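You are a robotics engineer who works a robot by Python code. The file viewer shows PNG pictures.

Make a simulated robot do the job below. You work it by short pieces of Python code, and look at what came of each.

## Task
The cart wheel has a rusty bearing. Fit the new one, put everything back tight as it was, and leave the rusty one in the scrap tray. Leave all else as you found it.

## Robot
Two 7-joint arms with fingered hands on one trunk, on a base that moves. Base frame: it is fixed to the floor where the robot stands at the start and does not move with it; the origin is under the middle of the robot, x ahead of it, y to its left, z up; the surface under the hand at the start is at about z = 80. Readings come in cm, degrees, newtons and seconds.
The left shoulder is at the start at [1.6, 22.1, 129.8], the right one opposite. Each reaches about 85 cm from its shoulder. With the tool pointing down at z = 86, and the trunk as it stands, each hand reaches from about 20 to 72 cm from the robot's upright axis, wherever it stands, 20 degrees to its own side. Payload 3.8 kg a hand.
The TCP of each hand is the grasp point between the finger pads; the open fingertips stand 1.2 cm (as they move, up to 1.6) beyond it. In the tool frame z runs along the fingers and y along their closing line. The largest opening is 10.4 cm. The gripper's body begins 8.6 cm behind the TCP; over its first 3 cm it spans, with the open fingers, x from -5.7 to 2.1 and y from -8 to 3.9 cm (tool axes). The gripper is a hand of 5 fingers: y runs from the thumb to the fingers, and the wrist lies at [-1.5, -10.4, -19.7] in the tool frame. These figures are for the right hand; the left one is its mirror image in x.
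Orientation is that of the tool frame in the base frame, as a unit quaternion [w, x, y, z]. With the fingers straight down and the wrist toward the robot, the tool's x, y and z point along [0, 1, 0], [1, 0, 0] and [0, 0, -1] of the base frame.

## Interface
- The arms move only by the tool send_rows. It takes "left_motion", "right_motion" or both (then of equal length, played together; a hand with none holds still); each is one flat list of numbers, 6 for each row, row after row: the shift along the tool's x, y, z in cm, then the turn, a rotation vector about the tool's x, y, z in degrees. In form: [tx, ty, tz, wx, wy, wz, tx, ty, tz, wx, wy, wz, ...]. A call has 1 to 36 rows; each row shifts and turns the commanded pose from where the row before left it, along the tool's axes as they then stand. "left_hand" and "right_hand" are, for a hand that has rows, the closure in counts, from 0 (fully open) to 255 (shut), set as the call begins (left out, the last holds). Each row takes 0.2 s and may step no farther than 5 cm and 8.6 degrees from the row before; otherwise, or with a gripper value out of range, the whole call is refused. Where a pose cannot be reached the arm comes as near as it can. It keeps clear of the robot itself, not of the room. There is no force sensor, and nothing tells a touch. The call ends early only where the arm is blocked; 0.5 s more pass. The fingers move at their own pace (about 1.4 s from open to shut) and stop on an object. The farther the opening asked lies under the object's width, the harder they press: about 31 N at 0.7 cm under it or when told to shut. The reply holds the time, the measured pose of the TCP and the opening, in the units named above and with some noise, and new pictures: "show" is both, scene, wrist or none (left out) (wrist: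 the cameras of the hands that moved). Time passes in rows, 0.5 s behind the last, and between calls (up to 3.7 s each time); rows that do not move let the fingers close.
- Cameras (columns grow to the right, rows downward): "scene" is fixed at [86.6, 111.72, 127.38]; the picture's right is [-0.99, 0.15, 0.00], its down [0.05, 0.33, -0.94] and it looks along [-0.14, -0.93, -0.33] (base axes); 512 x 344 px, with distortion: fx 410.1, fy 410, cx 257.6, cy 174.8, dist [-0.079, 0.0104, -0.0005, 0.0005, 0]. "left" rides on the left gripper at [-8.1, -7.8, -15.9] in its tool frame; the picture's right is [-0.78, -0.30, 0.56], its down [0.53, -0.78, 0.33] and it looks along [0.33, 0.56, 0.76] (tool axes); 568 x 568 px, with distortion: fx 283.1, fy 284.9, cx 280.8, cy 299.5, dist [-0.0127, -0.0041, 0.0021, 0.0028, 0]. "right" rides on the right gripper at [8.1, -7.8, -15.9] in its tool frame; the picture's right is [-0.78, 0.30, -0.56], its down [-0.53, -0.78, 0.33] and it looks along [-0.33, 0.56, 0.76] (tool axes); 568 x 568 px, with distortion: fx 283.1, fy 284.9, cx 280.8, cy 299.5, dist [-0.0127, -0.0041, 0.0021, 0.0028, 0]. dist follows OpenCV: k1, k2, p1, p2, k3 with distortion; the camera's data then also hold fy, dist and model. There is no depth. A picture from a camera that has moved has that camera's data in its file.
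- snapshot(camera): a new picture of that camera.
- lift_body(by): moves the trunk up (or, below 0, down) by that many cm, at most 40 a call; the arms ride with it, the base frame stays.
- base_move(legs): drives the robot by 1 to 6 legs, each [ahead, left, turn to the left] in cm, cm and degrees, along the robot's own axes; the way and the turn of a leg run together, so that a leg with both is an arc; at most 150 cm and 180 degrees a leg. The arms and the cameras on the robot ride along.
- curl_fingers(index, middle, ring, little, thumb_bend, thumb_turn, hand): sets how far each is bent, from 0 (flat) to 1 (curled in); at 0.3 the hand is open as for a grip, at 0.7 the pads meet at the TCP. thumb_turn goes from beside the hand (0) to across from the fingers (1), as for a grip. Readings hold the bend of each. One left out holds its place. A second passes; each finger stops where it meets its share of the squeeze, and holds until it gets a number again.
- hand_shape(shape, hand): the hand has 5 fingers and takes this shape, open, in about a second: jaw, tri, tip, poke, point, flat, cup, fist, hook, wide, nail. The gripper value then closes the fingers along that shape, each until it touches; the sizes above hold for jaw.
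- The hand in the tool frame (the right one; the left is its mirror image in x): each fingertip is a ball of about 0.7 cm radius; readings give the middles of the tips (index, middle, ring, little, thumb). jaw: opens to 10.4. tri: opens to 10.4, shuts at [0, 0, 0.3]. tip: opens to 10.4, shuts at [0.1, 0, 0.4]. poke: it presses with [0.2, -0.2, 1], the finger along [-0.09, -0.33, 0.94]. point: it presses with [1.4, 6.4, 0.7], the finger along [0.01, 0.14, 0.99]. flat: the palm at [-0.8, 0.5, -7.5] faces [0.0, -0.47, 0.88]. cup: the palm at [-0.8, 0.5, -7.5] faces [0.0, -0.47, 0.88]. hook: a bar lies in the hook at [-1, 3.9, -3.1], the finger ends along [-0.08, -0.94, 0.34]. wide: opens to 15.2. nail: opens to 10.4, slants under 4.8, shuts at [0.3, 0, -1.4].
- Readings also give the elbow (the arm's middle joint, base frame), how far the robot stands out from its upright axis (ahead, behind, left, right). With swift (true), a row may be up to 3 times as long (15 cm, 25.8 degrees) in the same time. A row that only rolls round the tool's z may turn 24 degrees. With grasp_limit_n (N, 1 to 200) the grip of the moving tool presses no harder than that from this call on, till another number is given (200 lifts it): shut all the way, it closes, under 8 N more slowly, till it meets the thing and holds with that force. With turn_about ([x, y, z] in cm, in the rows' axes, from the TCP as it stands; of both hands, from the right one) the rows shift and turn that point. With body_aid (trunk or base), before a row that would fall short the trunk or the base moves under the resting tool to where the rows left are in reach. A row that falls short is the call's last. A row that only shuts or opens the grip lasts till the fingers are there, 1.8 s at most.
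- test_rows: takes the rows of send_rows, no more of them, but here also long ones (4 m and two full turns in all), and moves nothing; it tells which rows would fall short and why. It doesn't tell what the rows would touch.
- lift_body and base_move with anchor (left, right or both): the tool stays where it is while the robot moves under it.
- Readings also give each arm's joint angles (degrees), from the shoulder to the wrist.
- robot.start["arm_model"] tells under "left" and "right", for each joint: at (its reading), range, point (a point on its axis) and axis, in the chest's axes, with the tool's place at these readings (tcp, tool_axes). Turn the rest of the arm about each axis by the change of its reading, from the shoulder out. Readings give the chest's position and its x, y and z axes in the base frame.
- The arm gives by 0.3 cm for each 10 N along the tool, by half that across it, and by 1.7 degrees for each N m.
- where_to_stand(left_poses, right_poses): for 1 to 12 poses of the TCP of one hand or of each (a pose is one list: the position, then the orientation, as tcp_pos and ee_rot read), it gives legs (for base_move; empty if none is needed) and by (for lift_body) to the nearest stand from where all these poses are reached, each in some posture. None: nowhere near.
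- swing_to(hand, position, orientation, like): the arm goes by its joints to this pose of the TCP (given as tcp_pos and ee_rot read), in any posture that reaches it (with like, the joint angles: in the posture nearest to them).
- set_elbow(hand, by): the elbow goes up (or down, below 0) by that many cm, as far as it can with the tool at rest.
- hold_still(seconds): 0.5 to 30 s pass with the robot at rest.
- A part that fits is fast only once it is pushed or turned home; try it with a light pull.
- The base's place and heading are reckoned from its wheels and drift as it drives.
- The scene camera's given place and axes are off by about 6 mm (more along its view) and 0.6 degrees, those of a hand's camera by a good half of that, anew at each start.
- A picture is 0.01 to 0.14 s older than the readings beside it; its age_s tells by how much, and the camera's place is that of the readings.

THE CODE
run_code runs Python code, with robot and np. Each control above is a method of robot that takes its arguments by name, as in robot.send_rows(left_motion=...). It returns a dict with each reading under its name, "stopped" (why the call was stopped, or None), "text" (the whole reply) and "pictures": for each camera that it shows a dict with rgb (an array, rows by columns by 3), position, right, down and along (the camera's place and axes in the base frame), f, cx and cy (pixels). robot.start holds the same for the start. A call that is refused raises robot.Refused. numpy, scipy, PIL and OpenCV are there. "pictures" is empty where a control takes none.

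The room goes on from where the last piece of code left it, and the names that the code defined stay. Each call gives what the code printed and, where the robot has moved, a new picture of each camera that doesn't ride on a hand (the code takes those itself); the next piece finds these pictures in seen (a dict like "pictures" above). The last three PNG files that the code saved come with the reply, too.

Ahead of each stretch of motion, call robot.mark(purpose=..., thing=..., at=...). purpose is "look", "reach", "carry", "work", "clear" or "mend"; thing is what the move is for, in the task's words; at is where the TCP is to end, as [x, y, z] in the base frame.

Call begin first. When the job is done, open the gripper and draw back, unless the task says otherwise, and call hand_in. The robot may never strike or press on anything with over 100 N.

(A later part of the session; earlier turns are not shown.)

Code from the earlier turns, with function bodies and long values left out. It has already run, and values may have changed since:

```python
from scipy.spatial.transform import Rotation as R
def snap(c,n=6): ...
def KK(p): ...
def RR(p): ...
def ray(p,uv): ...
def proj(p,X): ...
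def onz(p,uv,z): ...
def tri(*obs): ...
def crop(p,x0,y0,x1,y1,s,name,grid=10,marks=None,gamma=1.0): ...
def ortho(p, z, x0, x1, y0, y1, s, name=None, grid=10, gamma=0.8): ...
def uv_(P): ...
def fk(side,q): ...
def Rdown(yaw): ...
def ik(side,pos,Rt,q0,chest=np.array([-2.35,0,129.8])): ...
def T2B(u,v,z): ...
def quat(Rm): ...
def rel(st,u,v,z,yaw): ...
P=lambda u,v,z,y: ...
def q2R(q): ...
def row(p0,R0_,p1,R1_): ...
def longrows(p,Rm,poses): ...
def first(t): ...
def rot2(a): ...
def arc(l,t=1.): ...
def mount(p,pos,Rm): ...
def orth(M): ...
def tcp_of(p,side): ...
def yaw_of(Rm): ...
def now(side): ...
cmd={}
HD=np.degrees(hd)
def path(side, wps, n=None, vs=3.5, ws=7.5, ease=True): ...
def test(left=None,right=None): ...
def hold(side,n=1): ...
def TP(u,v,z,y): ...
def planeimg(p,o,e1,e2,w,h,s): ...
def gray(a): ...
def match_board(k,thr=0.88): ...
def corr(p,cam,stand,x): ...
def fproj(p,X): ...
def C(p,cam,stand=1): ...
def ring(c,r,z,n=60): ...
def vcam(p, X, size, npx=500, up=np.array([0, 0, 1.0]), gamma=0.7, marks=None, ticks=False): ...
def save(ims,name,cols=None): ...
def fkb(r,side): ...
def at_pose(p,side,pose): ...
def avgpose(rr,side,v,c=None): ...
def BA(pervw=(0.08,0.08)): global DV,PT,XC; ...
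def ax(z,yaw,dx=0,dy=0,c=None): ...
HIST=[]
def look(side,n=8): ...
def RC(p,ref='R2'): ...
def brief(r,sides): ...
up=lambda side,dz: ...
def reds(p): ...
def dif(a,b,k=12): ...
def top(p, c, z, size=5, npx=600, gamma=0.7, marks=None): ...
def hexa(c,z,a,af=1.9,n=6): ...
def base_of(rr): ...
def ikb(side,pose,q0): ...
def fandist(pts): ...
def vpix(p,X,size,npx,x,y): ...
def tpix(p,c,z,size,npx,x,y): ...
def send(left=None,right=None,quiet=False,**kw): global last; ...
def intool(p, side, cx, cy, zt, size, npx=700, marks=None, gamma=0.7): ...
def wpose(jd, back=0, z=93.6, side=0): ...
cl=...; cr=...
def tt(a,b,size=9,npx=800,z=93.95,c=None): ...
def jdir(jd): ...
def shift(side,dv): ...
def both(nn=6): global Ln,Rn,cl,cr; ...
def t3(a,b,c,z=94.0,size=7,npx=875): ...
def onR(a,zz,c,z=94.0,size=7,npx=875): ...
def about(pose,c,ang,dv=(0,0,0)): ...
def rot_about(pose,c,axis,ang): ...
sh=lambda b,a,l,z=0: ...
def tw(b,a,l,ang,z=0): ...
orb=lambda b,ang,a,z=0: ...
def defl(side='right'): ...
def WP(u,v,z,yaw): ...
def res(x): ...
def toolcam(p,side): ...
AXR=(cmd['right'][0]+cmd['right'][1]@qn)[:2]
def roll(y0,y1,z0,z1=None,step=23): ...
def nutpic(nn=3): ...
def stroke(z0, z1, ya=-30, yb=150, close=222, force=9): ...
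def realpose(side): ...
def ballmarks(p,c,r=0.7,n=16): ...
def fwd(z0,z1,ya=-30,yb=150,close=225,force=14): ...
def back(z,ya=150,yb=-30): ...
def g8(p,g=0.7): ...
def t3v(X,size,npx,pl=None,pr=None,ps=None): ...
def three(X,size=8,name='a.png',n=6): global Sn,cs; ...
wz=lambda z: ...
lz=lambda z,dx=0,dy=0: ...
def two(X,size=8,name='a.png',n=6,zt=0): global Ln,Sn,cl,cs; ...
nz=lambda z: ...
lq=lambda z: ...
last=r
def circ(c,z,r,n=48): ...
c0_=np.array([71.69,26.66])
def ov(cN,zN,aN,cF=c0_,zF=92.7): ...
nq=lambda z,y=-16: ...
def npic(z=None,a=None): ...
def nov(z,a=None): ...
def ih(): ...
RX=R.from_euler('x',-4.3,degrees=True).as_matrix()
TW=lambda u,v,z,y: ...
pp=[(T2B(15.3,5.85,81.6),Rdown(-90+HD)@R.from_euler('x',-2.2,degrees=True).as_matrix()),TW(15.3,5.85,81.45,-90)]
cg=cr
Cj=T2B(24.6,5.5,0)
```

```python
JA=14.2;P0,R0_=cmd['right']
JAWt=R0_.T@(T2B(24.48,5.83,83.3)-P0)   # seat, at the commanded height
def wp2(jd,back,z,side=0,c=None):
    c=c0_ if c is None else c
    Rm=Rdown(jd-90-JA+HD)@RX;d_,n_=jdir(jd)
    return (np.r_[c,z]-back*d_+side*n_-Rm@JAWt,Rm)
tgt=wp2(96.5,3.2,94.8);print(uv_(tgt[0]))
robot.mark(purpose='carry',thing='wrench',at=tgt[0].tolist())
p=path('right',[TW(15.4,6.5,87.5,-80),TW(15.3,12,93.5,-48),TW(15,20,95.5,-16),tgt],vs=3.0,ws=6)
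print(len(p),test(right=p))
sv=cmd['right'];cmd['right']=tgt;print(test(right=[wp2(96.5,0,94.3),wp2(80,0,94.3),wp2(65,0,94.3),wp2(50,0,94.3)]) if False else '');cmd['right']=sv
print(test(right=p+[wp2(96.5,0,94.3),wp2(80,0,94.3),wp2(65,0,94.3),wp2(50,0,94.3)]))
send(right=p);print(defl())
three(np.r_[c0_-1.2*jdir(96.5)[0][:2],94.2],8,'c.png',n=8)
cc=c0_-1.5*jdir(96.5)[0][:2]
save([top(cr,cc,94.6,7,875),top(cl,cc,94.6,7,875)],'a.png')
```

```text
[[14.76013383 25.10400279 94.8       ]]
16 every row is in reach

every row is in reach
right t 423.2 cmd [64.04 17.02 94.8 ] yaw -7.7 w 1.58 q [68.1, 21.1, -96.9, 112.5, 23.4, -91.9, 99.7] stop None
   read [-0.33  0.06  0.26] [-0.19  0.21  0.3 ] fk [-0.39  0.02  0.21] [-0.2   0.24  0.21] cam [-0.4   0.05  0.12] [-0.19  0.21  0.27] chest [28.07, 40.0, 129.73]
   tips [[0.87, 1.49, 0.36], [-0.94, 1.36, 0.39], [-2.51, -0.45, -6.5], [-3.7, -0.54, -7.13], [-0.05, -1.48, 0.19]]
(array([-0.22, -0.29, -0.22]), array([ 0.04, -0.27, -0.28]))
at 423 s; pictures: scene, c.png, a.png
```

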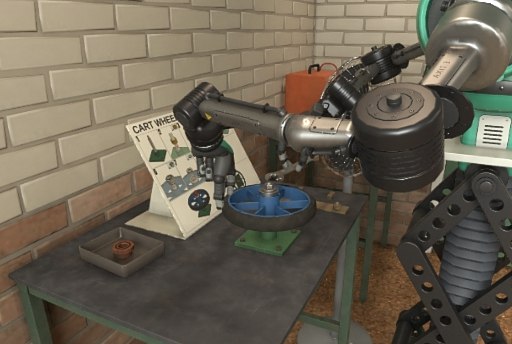

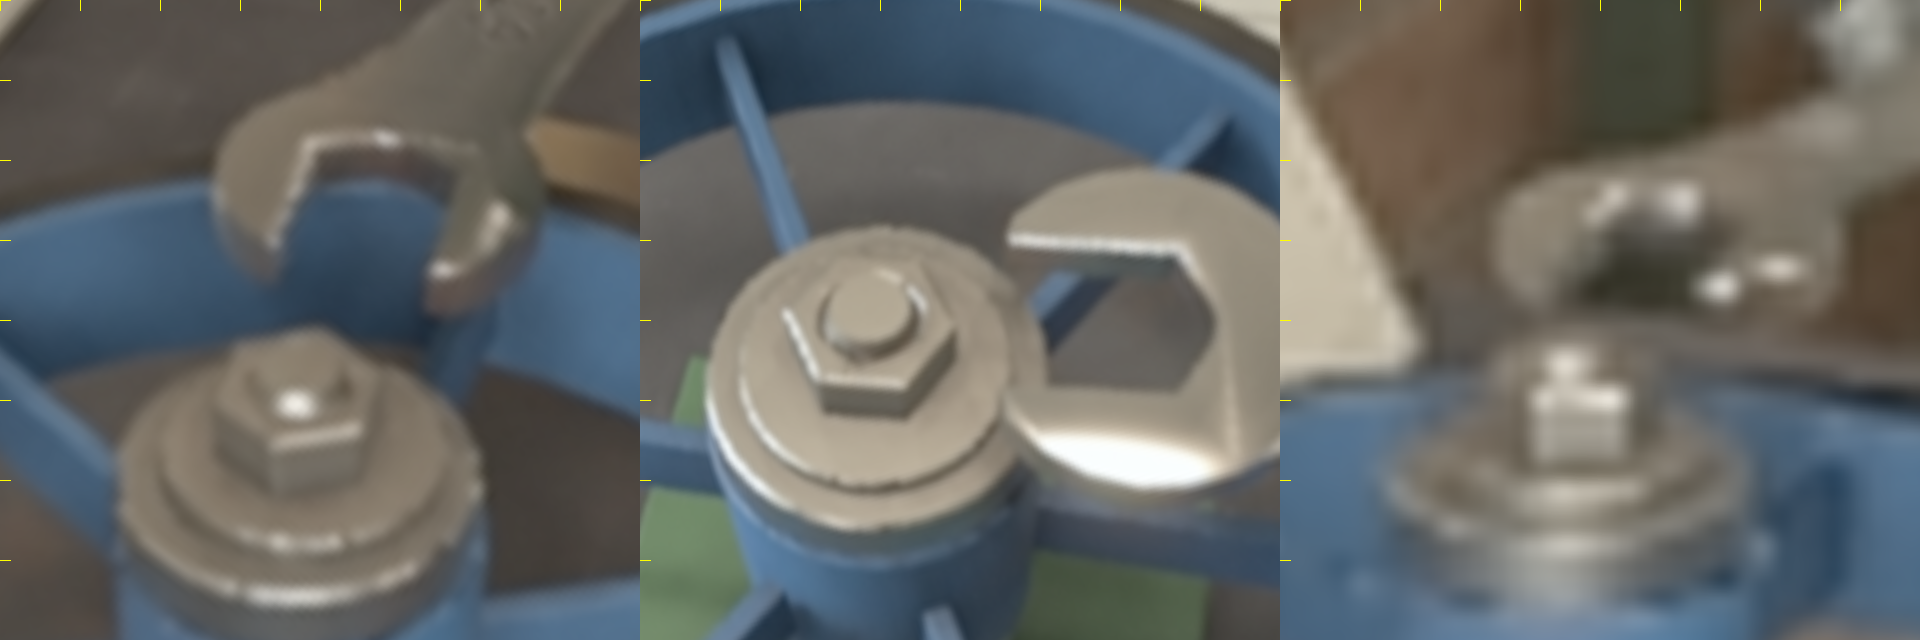

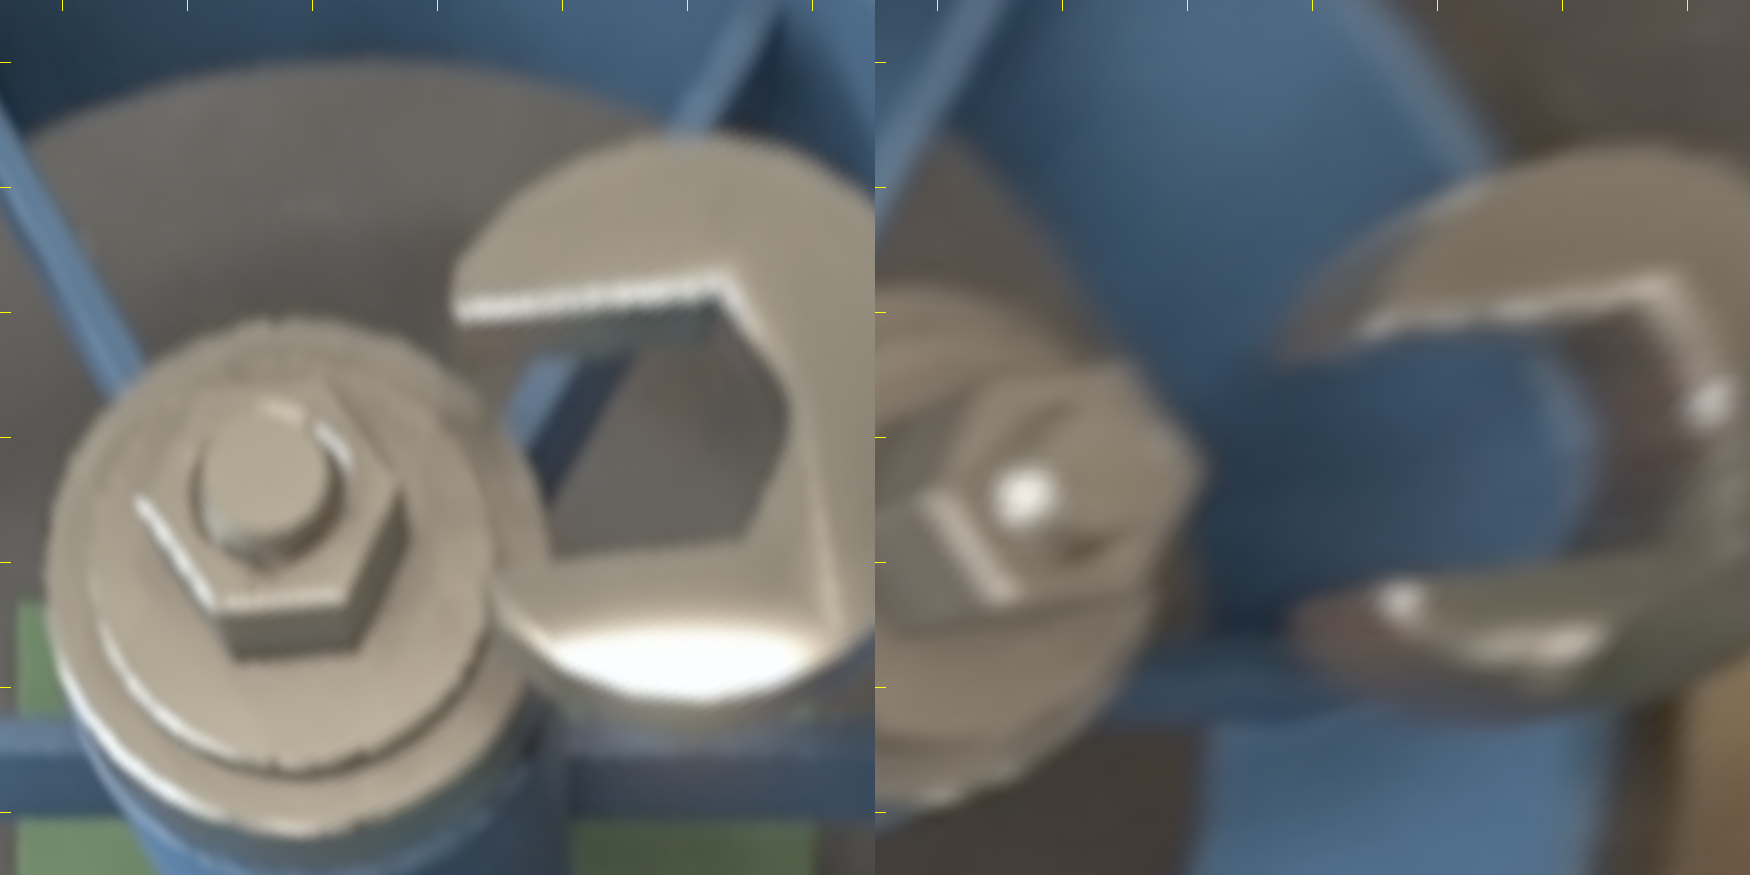

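```python
def tt(a,b,c,z,size=7,npx=875): 
    return tri((cr,tpix(cr,c,z,size,npx,*a)),(cl,tpix(cl,c,z,size,npx,b[0]-npx,b[1])))
d_,n_=jdir(96.5)
pts={}
for k,a,b in(('A',(462,312),(1375,328)),('B',(722,283),(1662,290)),('C',(500,565),(1400,588)),('D',(745,540),(1678,548)),('E',(143,500),(935,497)),('F',(213,600),(1005,595)),('G',(400,487),(1205,465))):
    Q,res=tt(a,b,cc,94.6);pts[k]=Q;e=Q-np.r_[c0_,0];print(k,round(e@d_,2),round(e@n_,2),Q[2],res)
```

```text
A -1.8 -0.76 94.86 [array([-0.4,  0.5]), array([-0.4, -0. ])]
B -3.85 -0.72 95.0 [array([ 0.1, -0.1]), array([0.1, 0. ])]
C -1.86 1.26 94.8 [array([-0.8,  1. ]), array([-0.8, -0. ])]
D -3.8 1.29 94.96 [array([-0.,  0.]), array([-0., -0.])]
E 0.99 -0.05 94.08 [array([-0.3,  0.4]), array([-0.3, -0. ])]
F 0.51 0.83 94.08 [array([-0.3,  0.3]), array([-0.3,  0. ])]
G -1.15 0.03 94.12 [array([ 0.5, -0.6]), array([0.5, 0. ])]
at 423 s; pictures: none, as the robot has not moved
```

```python
robot.mark(purpose='work',thing='nut',at=wp2(95.5,0,94.2,-0.29)[0].tolist())
send(right=[wp2(96,3.0,94.5,-0.15),wp2(95.5,2.6,94.25,-0.29),wp2(95.5,2.3,94.22,-0.29)]);print(defl())
def jawpics(z=94.25,off=1.0):
    global cc
    both(8);cc=c0_-off*jdir(96.5)[0][:2]
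    save([top(cr,cc,z,6,875),top(cl,cc,z,6,875)],'a.png')
jawpics()
```

```text
right t 424.3 cmd [64.56 17.8  94.22] yaw -8.7 w 1.55 q [68.2, 18.9, -97.4, 110.6, 23.6, -92.4, 101.0] stop None
   read [-0.2   0.01  0.18] [-0.16  0.19  0.43] fk [-0.39  0.06  0.33] [-0.16  0.16  0.4 ] cam [-0.26 -0.01  0.24] [-0.13  0.13  0.53] chest [28.04, 40.09, 129.58]
   tips [[0.87, 1.49, 0.36], [-0.94, 1.36, 0.39], [-2.51, -0.45, -6.5], [-3.7, -0.54, -7.13], [-0.09, -1.51, 0.24]]
(array([-0.18, -0.2 , -0.27]), array([ 0.01, -0.18, -0.47]))
at 424 s; pictures: scene, a.png
```

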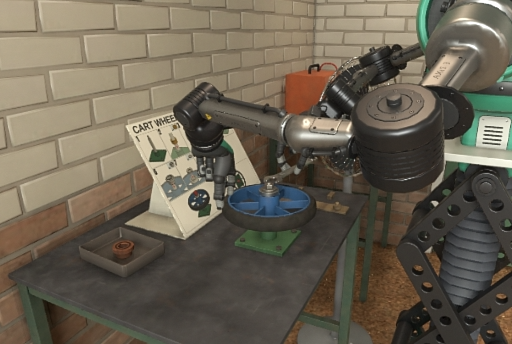

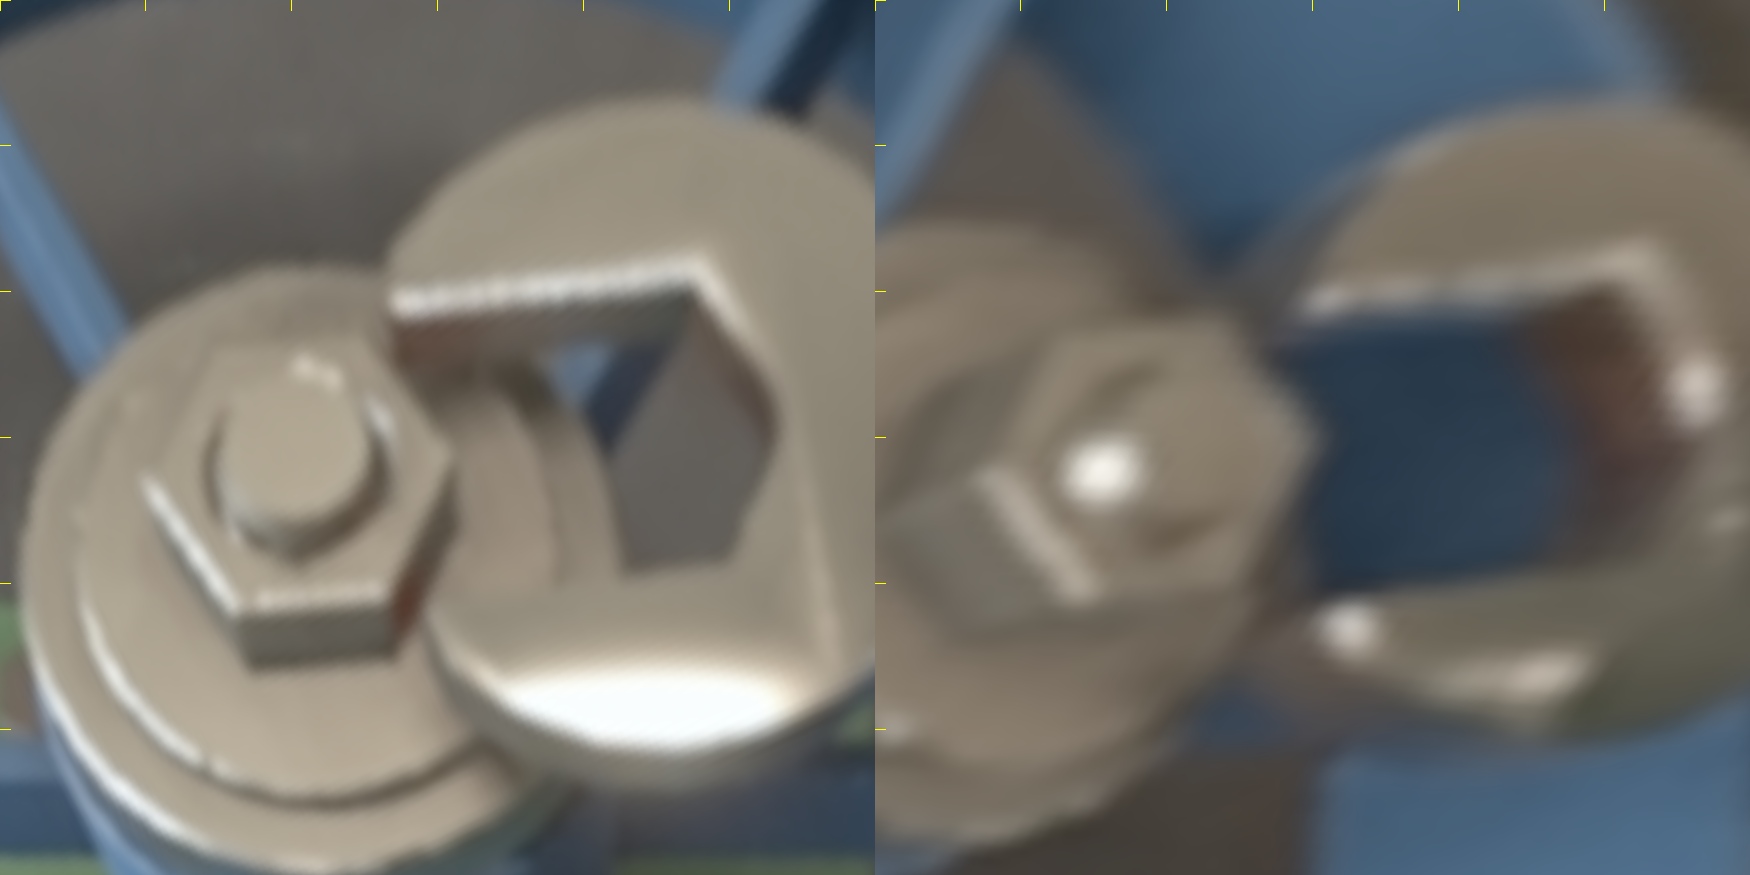

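```python
for k,a,b in(('A',(398,303),(1320,300)),('B',(697,268),(1635,262)),('C',(445,600),(1345,600)),('D',(735,560),(1650,562)),('E',(150,485),(990,478)),('F',(235,608),(1080,597)),('G',(452,462),(1325,437)),('H',(365,340),(1228,315)),('I',(392,603),(1248,590))):
    Q,res=tt(a,b,cc,94.25,6);pts[k]=Q;e=Q-np.r_[c0_,0];print(k,round(e@d_,2),round(e@n_,2),Q[2],res)
Sn=snap('scene',10);cs=DV['S']|{'rgbf':Sn['rgbf']}
save([vcam(cl,np.r_[cc,93.8],5,800,ticks=True),vcam(cs,np.r_[cc,93.8],5,800,ticks=True)],'b.png')
```

```text
A -0.84 -0.81 94.5 [array([ 0.3, -0.4]), array([0.3, 0. ])]
B -2.87 -0.79 94.58 [array([ 0.4, -0.6]), array([0.5, 0. ])]
C -0.92 1.17 94.39 [array([ 0.1, -0.2]), array([ 0.1, -0. ])]
D -2.9 1.17 94.47 [array([ 0.1, -0.2]), array([0.1, 0. ])]
E 1.02 -0.03 94.04 [array([ 0.1, -0.1]), array([0.1, 0. ])]
F 0.52 0.88 94.06 [array([ 0.2, -0.3]), array([ 0.2, -0. ])]
G -1.1 0.07 94.19 [array([ 0.8, -1.1]), array([0.8, 0. ])]
H -0.59 -0.87 94.14 [array([ 0.7, -1. ]), array([0.7, 0. ])]
I -0.57 0.99 94.12 [array([ 0.3, -0.5]), array([ 0.4, -0. ])]
at 424 s; pictures: b.png
```

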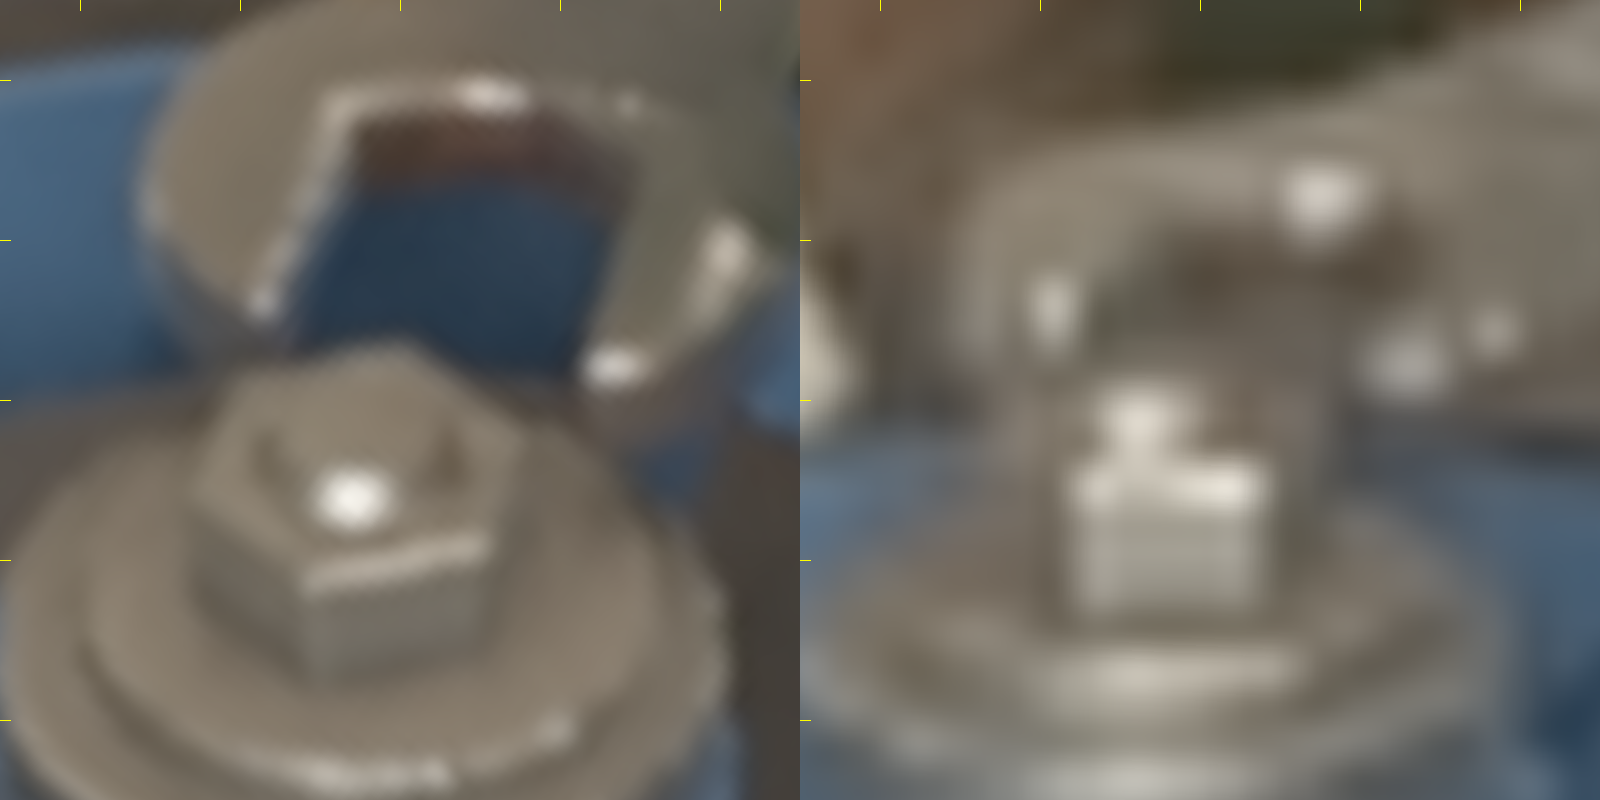

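```python
send(right=[wp2(94.3,2.3,94.05,-0.44),wp2(94.3,2.05,94.05,-0.44),wp2(94.3,1.75,94.05,-0.44),wp2(94.3,1.45,94.05,-0.44)]);print(defl())
jawpics()
```

```text
right t 425.5 cmd [64.93 18.62 94.05] yaw -9.9 w 1.54 q [67.5, 16.6, -97.0, 109.0, 23.5, -94.0, 101.9] stop None
   read [-0.23  0.07  0.42] [-0.18  0.27  0.5 ] fk [-0.38  0.16  0.44] [-0.18  0.19  0.43] cam [-0.21  0.14  0.27] [-0.16  0.23  0.47] chest [28.04, 40.11, 129.59]
   tips [[0.87, 1.49, 0.36], [-0.94, 1.36, 0.39], [-2.51, -0.45, -6.5], [-3.7, -0.54, -7.13], [0.06, -1.38, 0.24]]
(array([-0.1 , -0.25, -0.4 ]), array([ 0.05, -0.25, -0.48]))
at 426 s; pictures: scene, a.png
```

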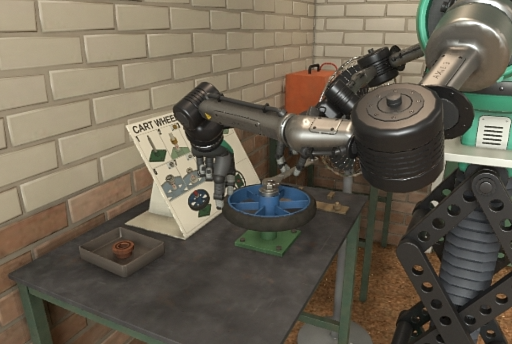

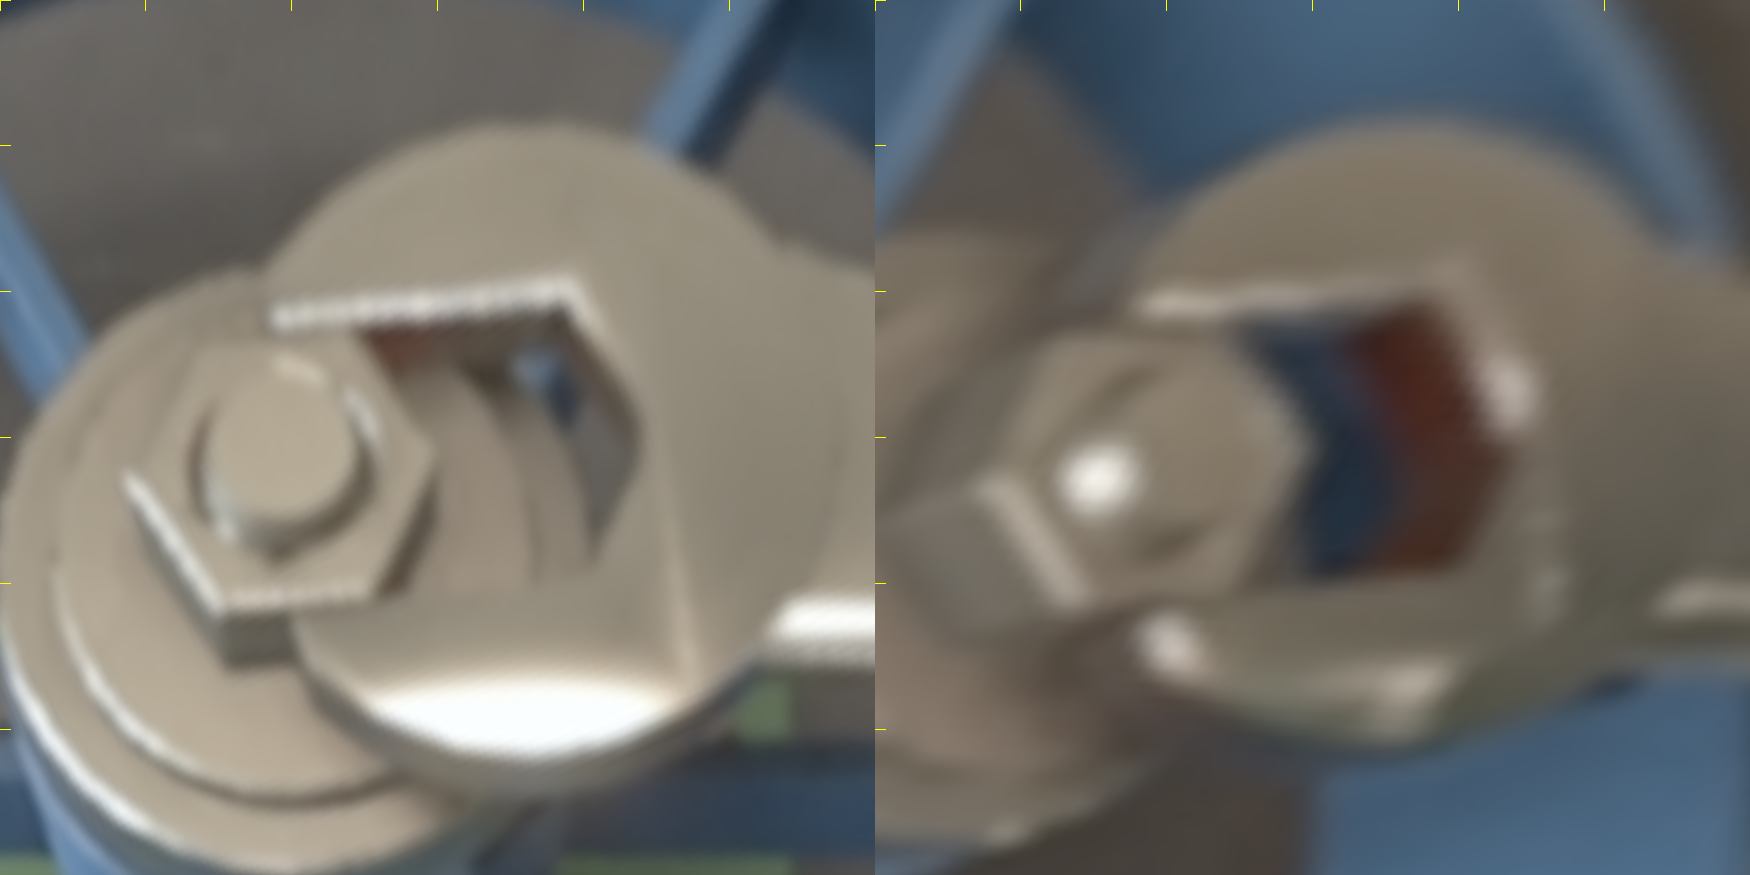

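```python
send(right=[wp2(94.3,1.1,93.98,-0.44),wp2(94.3,0.7,93.9,-0.44),wp2(94.3,0.35,93.83,-0.44),wp2(94.3,0.1,93.8,-0.44)]);print(defl())
jawpics(94.15,0.5)
Sn=snap('scene',10);cs=DV['S']|{'rgbf':Sn['rgbf']}
save([vcam(cl,np.r_[cc,93.8],6,800,ticks=True),vcam(cs,np.r_[cc,93.8],6,800,ticks=True)],'b.png')
```

```text
right t 426.7 cmd [65.61 19.79 93.8 ] yaw -9.9 w 1.55 q [66.9, 13.9, -96.9, 106.5, 23.3, -94.3, 101.9] stop None
   read [-0.34  0.05  0.35] [-0.17  0.26  0.39] fk [-0.22 -0.07  0.37] [-0.21  0.27  0.43] cam [-0.29 -0.13  0.34] [-0.08  0.29  0.38] chest [28.1, 39.93, 129.58]
   tips [[0.87, 1.49, 0.36], [-0.78, 1.39, 0.37], [-2.51, -0.45, -6.5], [-3.7, -0.54, -7.13], [-0.11, -1.45, 0.26]]
(array([-0.23, -0.14, -0.37]), array([ 0.09, -0.27, -0.42]))
at 427 s; pictures: scene, a.png, b.png
```

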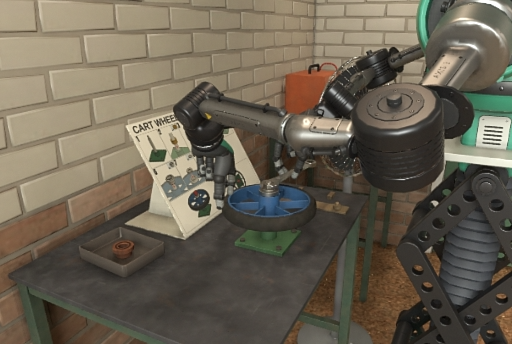

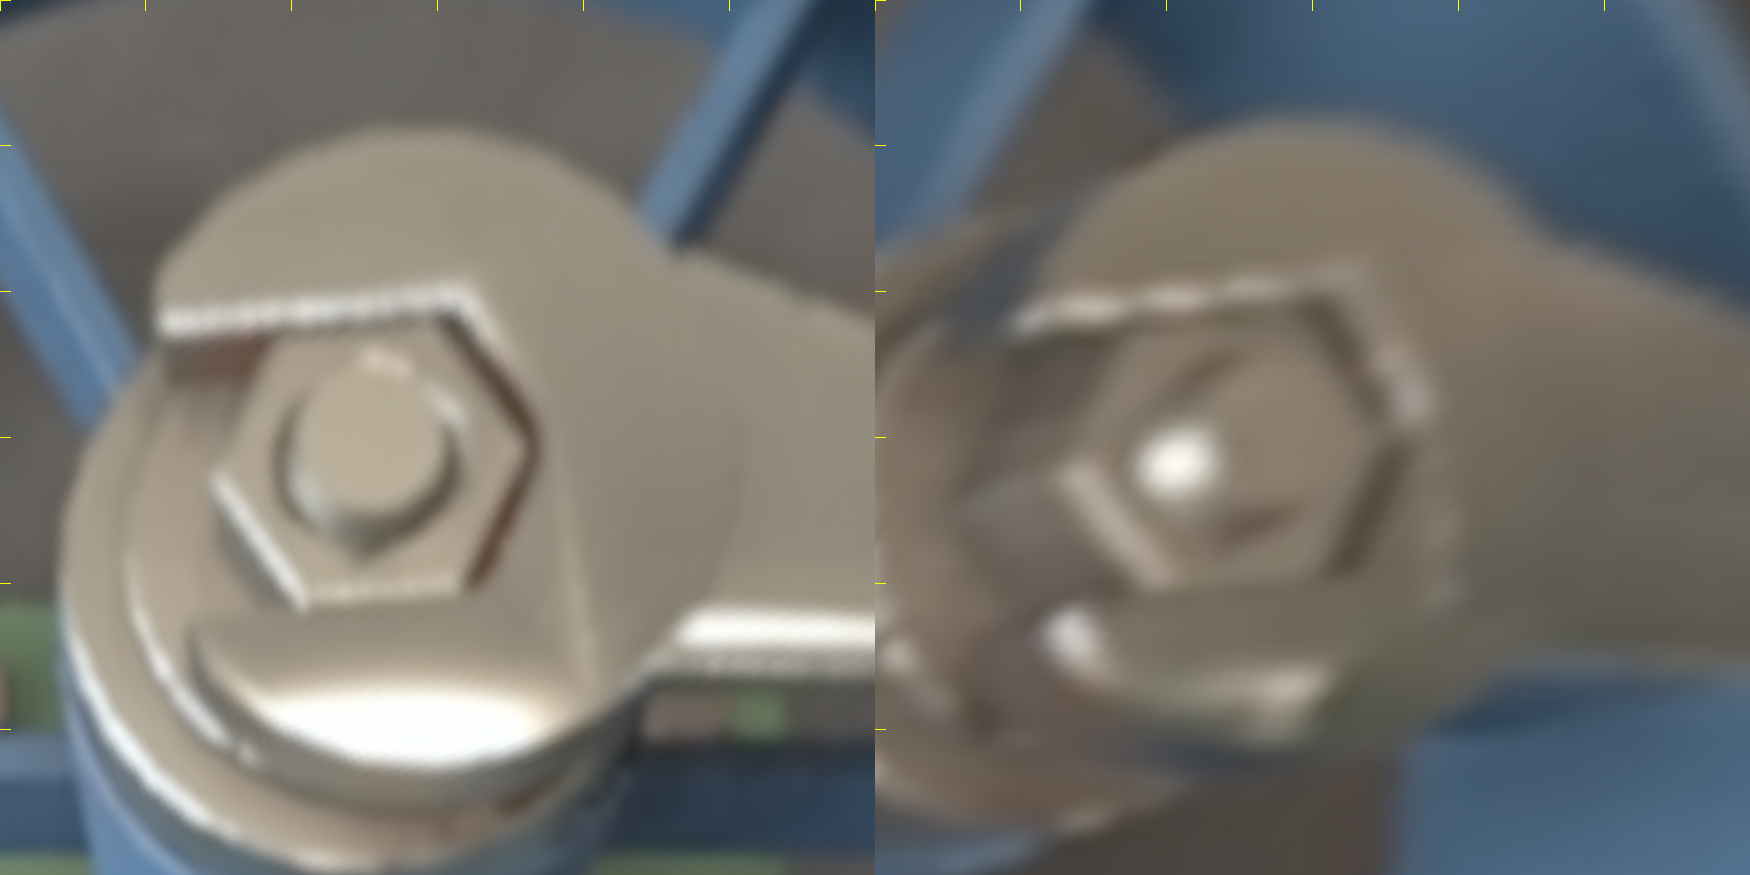

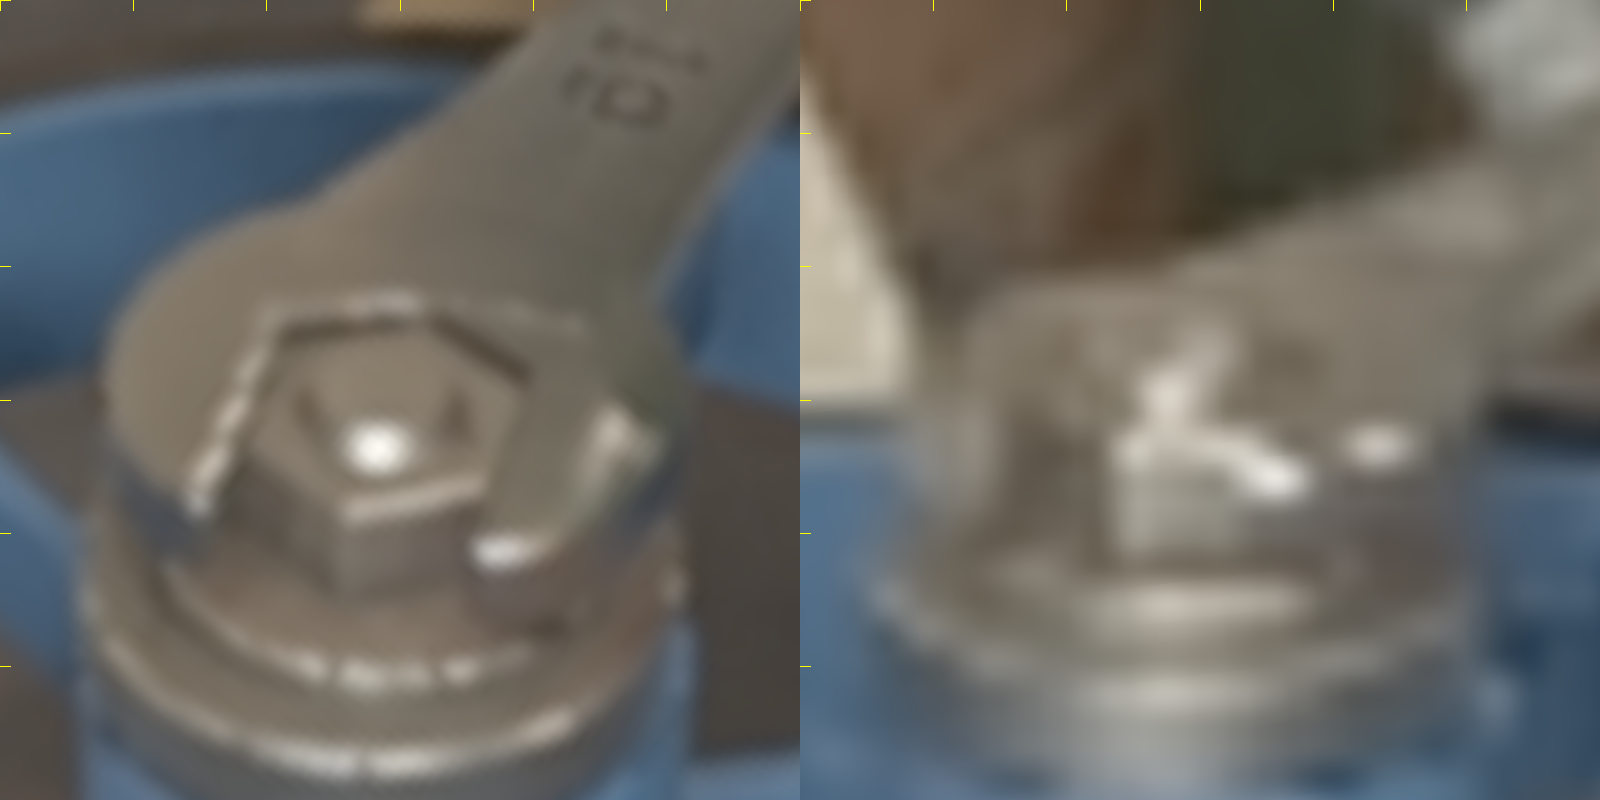

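```python
B0=wp2(94.3,0.03,93.8,-0.44);CAX=np.r_[AXR,93.8]
turn=lambda a:rot_about(B0,CAX,[0,0,1],-a)
robot.mark(purpose='work',thing='nut',at=turn(38)[0].tolist())
def nutang(guess,name='a.png'):
    both(8);c=c0_
    save([top(cr,c,94.1,5,800),top(cl,c,94.1,5,800)],name)
send(right=[turn(a) for a in(2,6,11,16,20,22)]);print(defl())
nutang(0)
```

```text
right t 428.2 cmd [63.52 22.59 93.8 ] yaw -31.9 w 1.55 q [61.2, 4.1, -93.5, 100.9, 23.9, -113.3, 118.5] stop None
   read [-0.35 -0.3   0.59] [-0.03 -0.02  0.57] fk [-0.32 -0.29  0.64] [-0.03 -0.07  0.49] cam [-0.33 -0.21  0.46] [ 0.   -0.08  0.51] chest [28.04, 39.85, 129.52]
   tips [[0.87, 1.49, 0.36], [-0.87, 1.47, 0.42], [-2.51, -0.45, -6.5], [-3.7, -0.54, -7.13], [-0.11, -1.45, 0.26]]
(array([-0.41,  0.15, -0.56]), array([-0.04,  0.08, -0.52]))
at 428 s; pictures: scene, a.png
```

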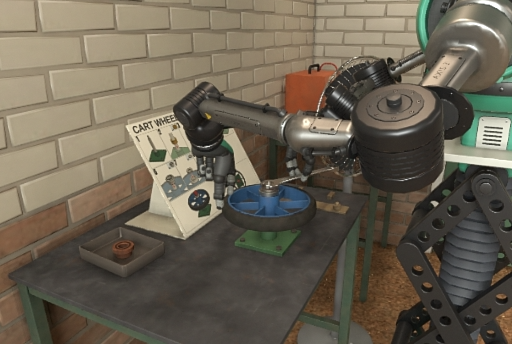

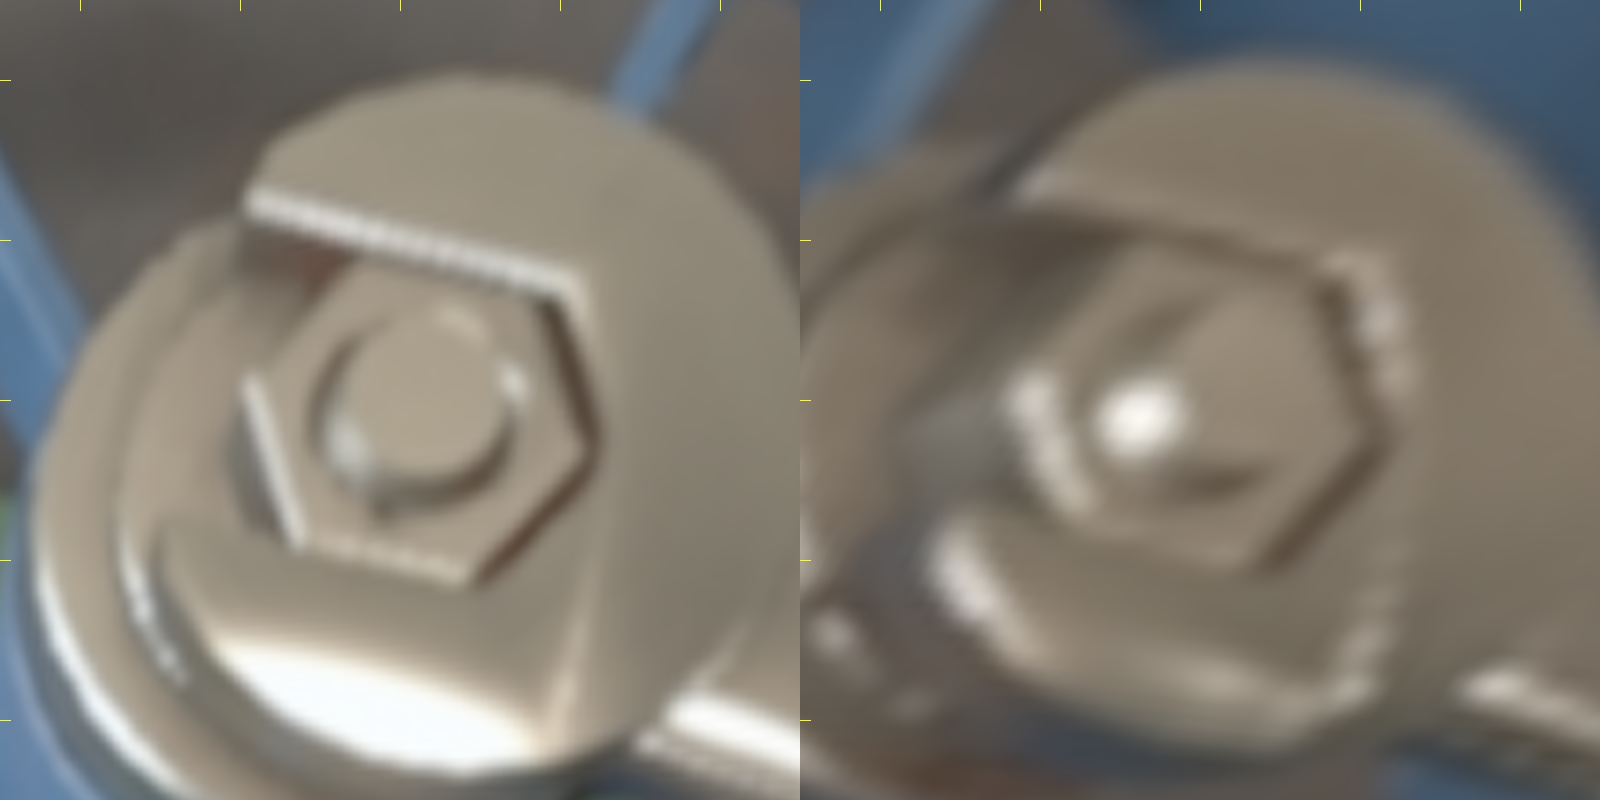

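```python
send(right=[turn(a) for a in(24,28,32,35)]);print(defl())
nutang(0)
```

```text
right t 429.5 cmd [62.81 24.52 93.8 ] yaw -44.9 w 1.51 q [70.1, -4.1, -101.3, 94.0, 42.0, -115.3, 139.1] stop None
   read [-0.35 -0.18  0.51] [-0.06 -0.16  0.34] fk [-0.39 -0.16  0.51] [-0.16 -0.15  0.42] cam [-0.25 -0.09  0.39] [-0.2  -0.18  0.38] chest [28.04, 39.96, 129.62]
   tips [[0.87, 1.49, 0.36], [-0.87, 1.47, 0.42], [-2.51, -0.45, -6.5], [-3.7, -0.54, -7.13], [0.05, -1.44, 0.19]]
(array([-0.35,  0.12, -0.46]), array([-0.17,  0.16, -0.37]))
at 430 s; pictures: scene, a.png
```

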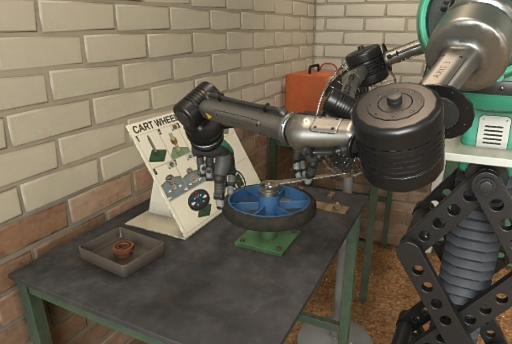

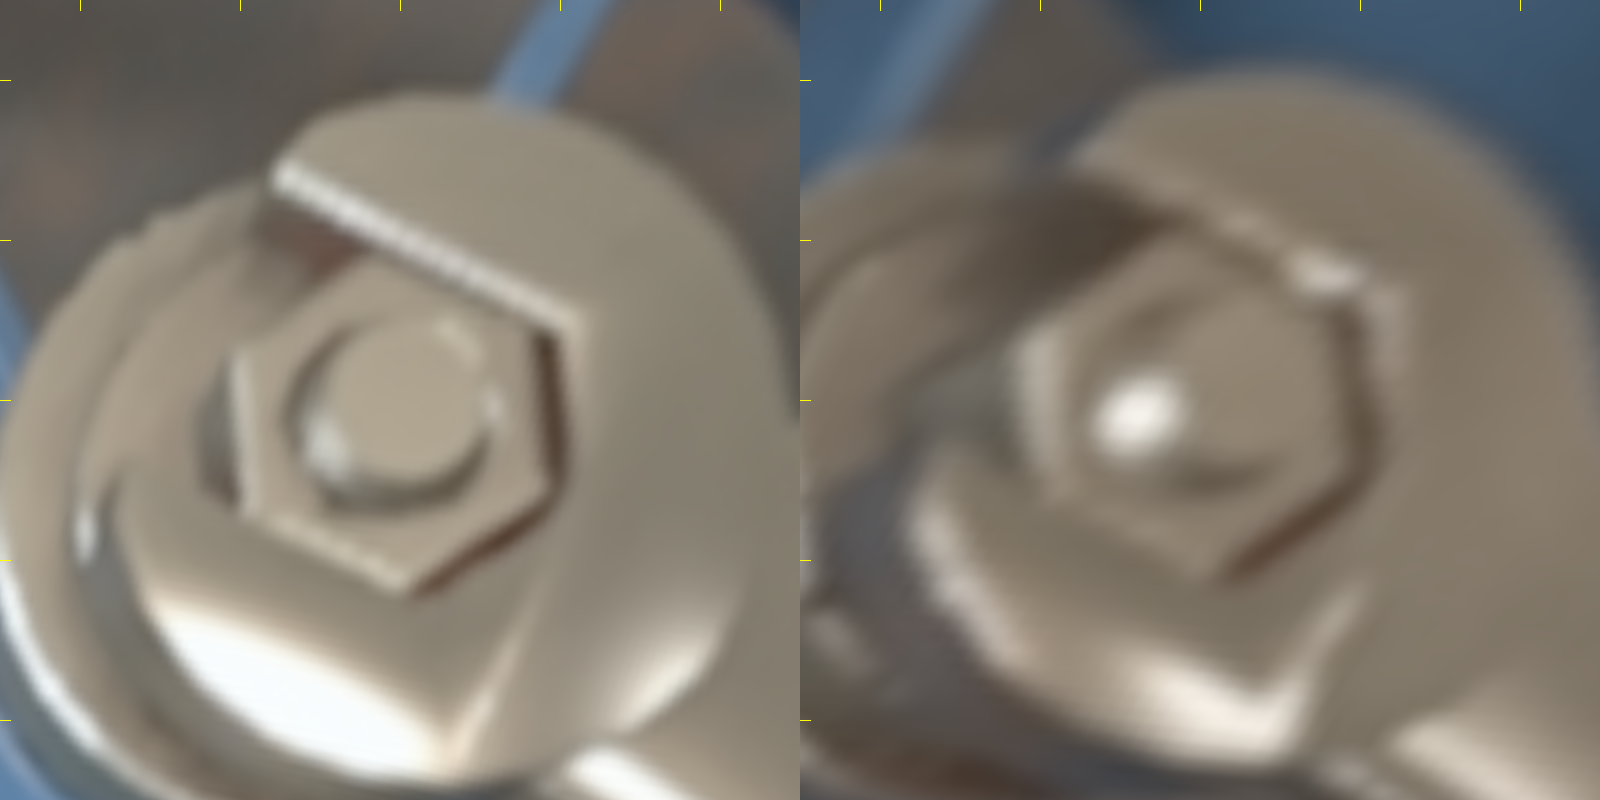

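```python
ims=[]
for i in range(32,40):
    q=HIST[i][1];c=C(q,'right');r=q['read'];cm=q['cmd']
    pf,Rf=fkb(r,'right');e=(np.array(r['right_tcp_pos'])+pf+q['raw'][0])/3-cm[0]
    ea=np.degrees(R.from_matrix(orth(q['raw'][1]+Rf+q2R(r['right_ee_rot']))@cm[1].T).as_rotvec())
    print(i,round(-R.from_matrix(Rdown(HD).T@cm[1]).as_euler('ZYX',degrees=True)[0],1),(cm[1].T@e).round(2),ea.round(2),r['right_fingertips'][0],r['right_fingertips'][1],r['right_fingertips'][4])
    ims.append(top(c,c0_,94.1,4.5,480))
save(ims,'a.png',4)
```

```text
32 -38.5 [-0.34  0.24 -0.06] [-0.07  0.11  0.  ] [0.92, 1.52, 0.46] [-1.0, 1.44, 0.36] [-0.04, -1.4, 0.21]
33 -36.0 [-0.35 -0.03 -0.04] [-0.16 -0.02  0.07] [0.92, 1.52, 0.46] [-1.0, 1.44, 0.36] [-0.04, -1.4, 0.21]
34 -33.5 [-0.36 -0.11 -0.05] [-0.05  0.33 -0.13] [0.92, 1.52, 0.46] [-0.94, 1.43, 0.42] [0.11, -1.53, 0.19]
35 -31.0 [-0.36 -0.13  0.04] [-0.08  0.23 -0.06] [0.92, 1.52, 0.46] [-0.86, 1.39, 0.34] [0.07, -1.52, 0.2]
36 -23.5 [-0.39 -0.1  -0.03] [-0.06  0.06 -0.02] [0.92, 1.52, 0.46] [-0.95, 1.39, 0.38] [0.07, -1.52, 0.2]
37 -8.5 [-0.34 -0.1   0.01] [-0.25  0.06 -0.24] [0.92, 1.52, 0.46] [-0.95, 1.39, 0.38] [0.07, -1.52, 0.2]
38 11.5 [-0.32 -0.14 -0.08] [-0.24  0.13 -0.06] [0.71, 1.48, 0.39] [-0.95, 1.39, 0.38] [0.05, -1.45, 0.2]
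39 36.5 [-0.22 -0.17 -0.14] [-0.01 -0.1  -0.12] [0.71, 1.48, 0.39] [-0.95, 1.39, 0.38] [-0.14, -1.46, 0.23]
at 430 s; pictures: a.png
```

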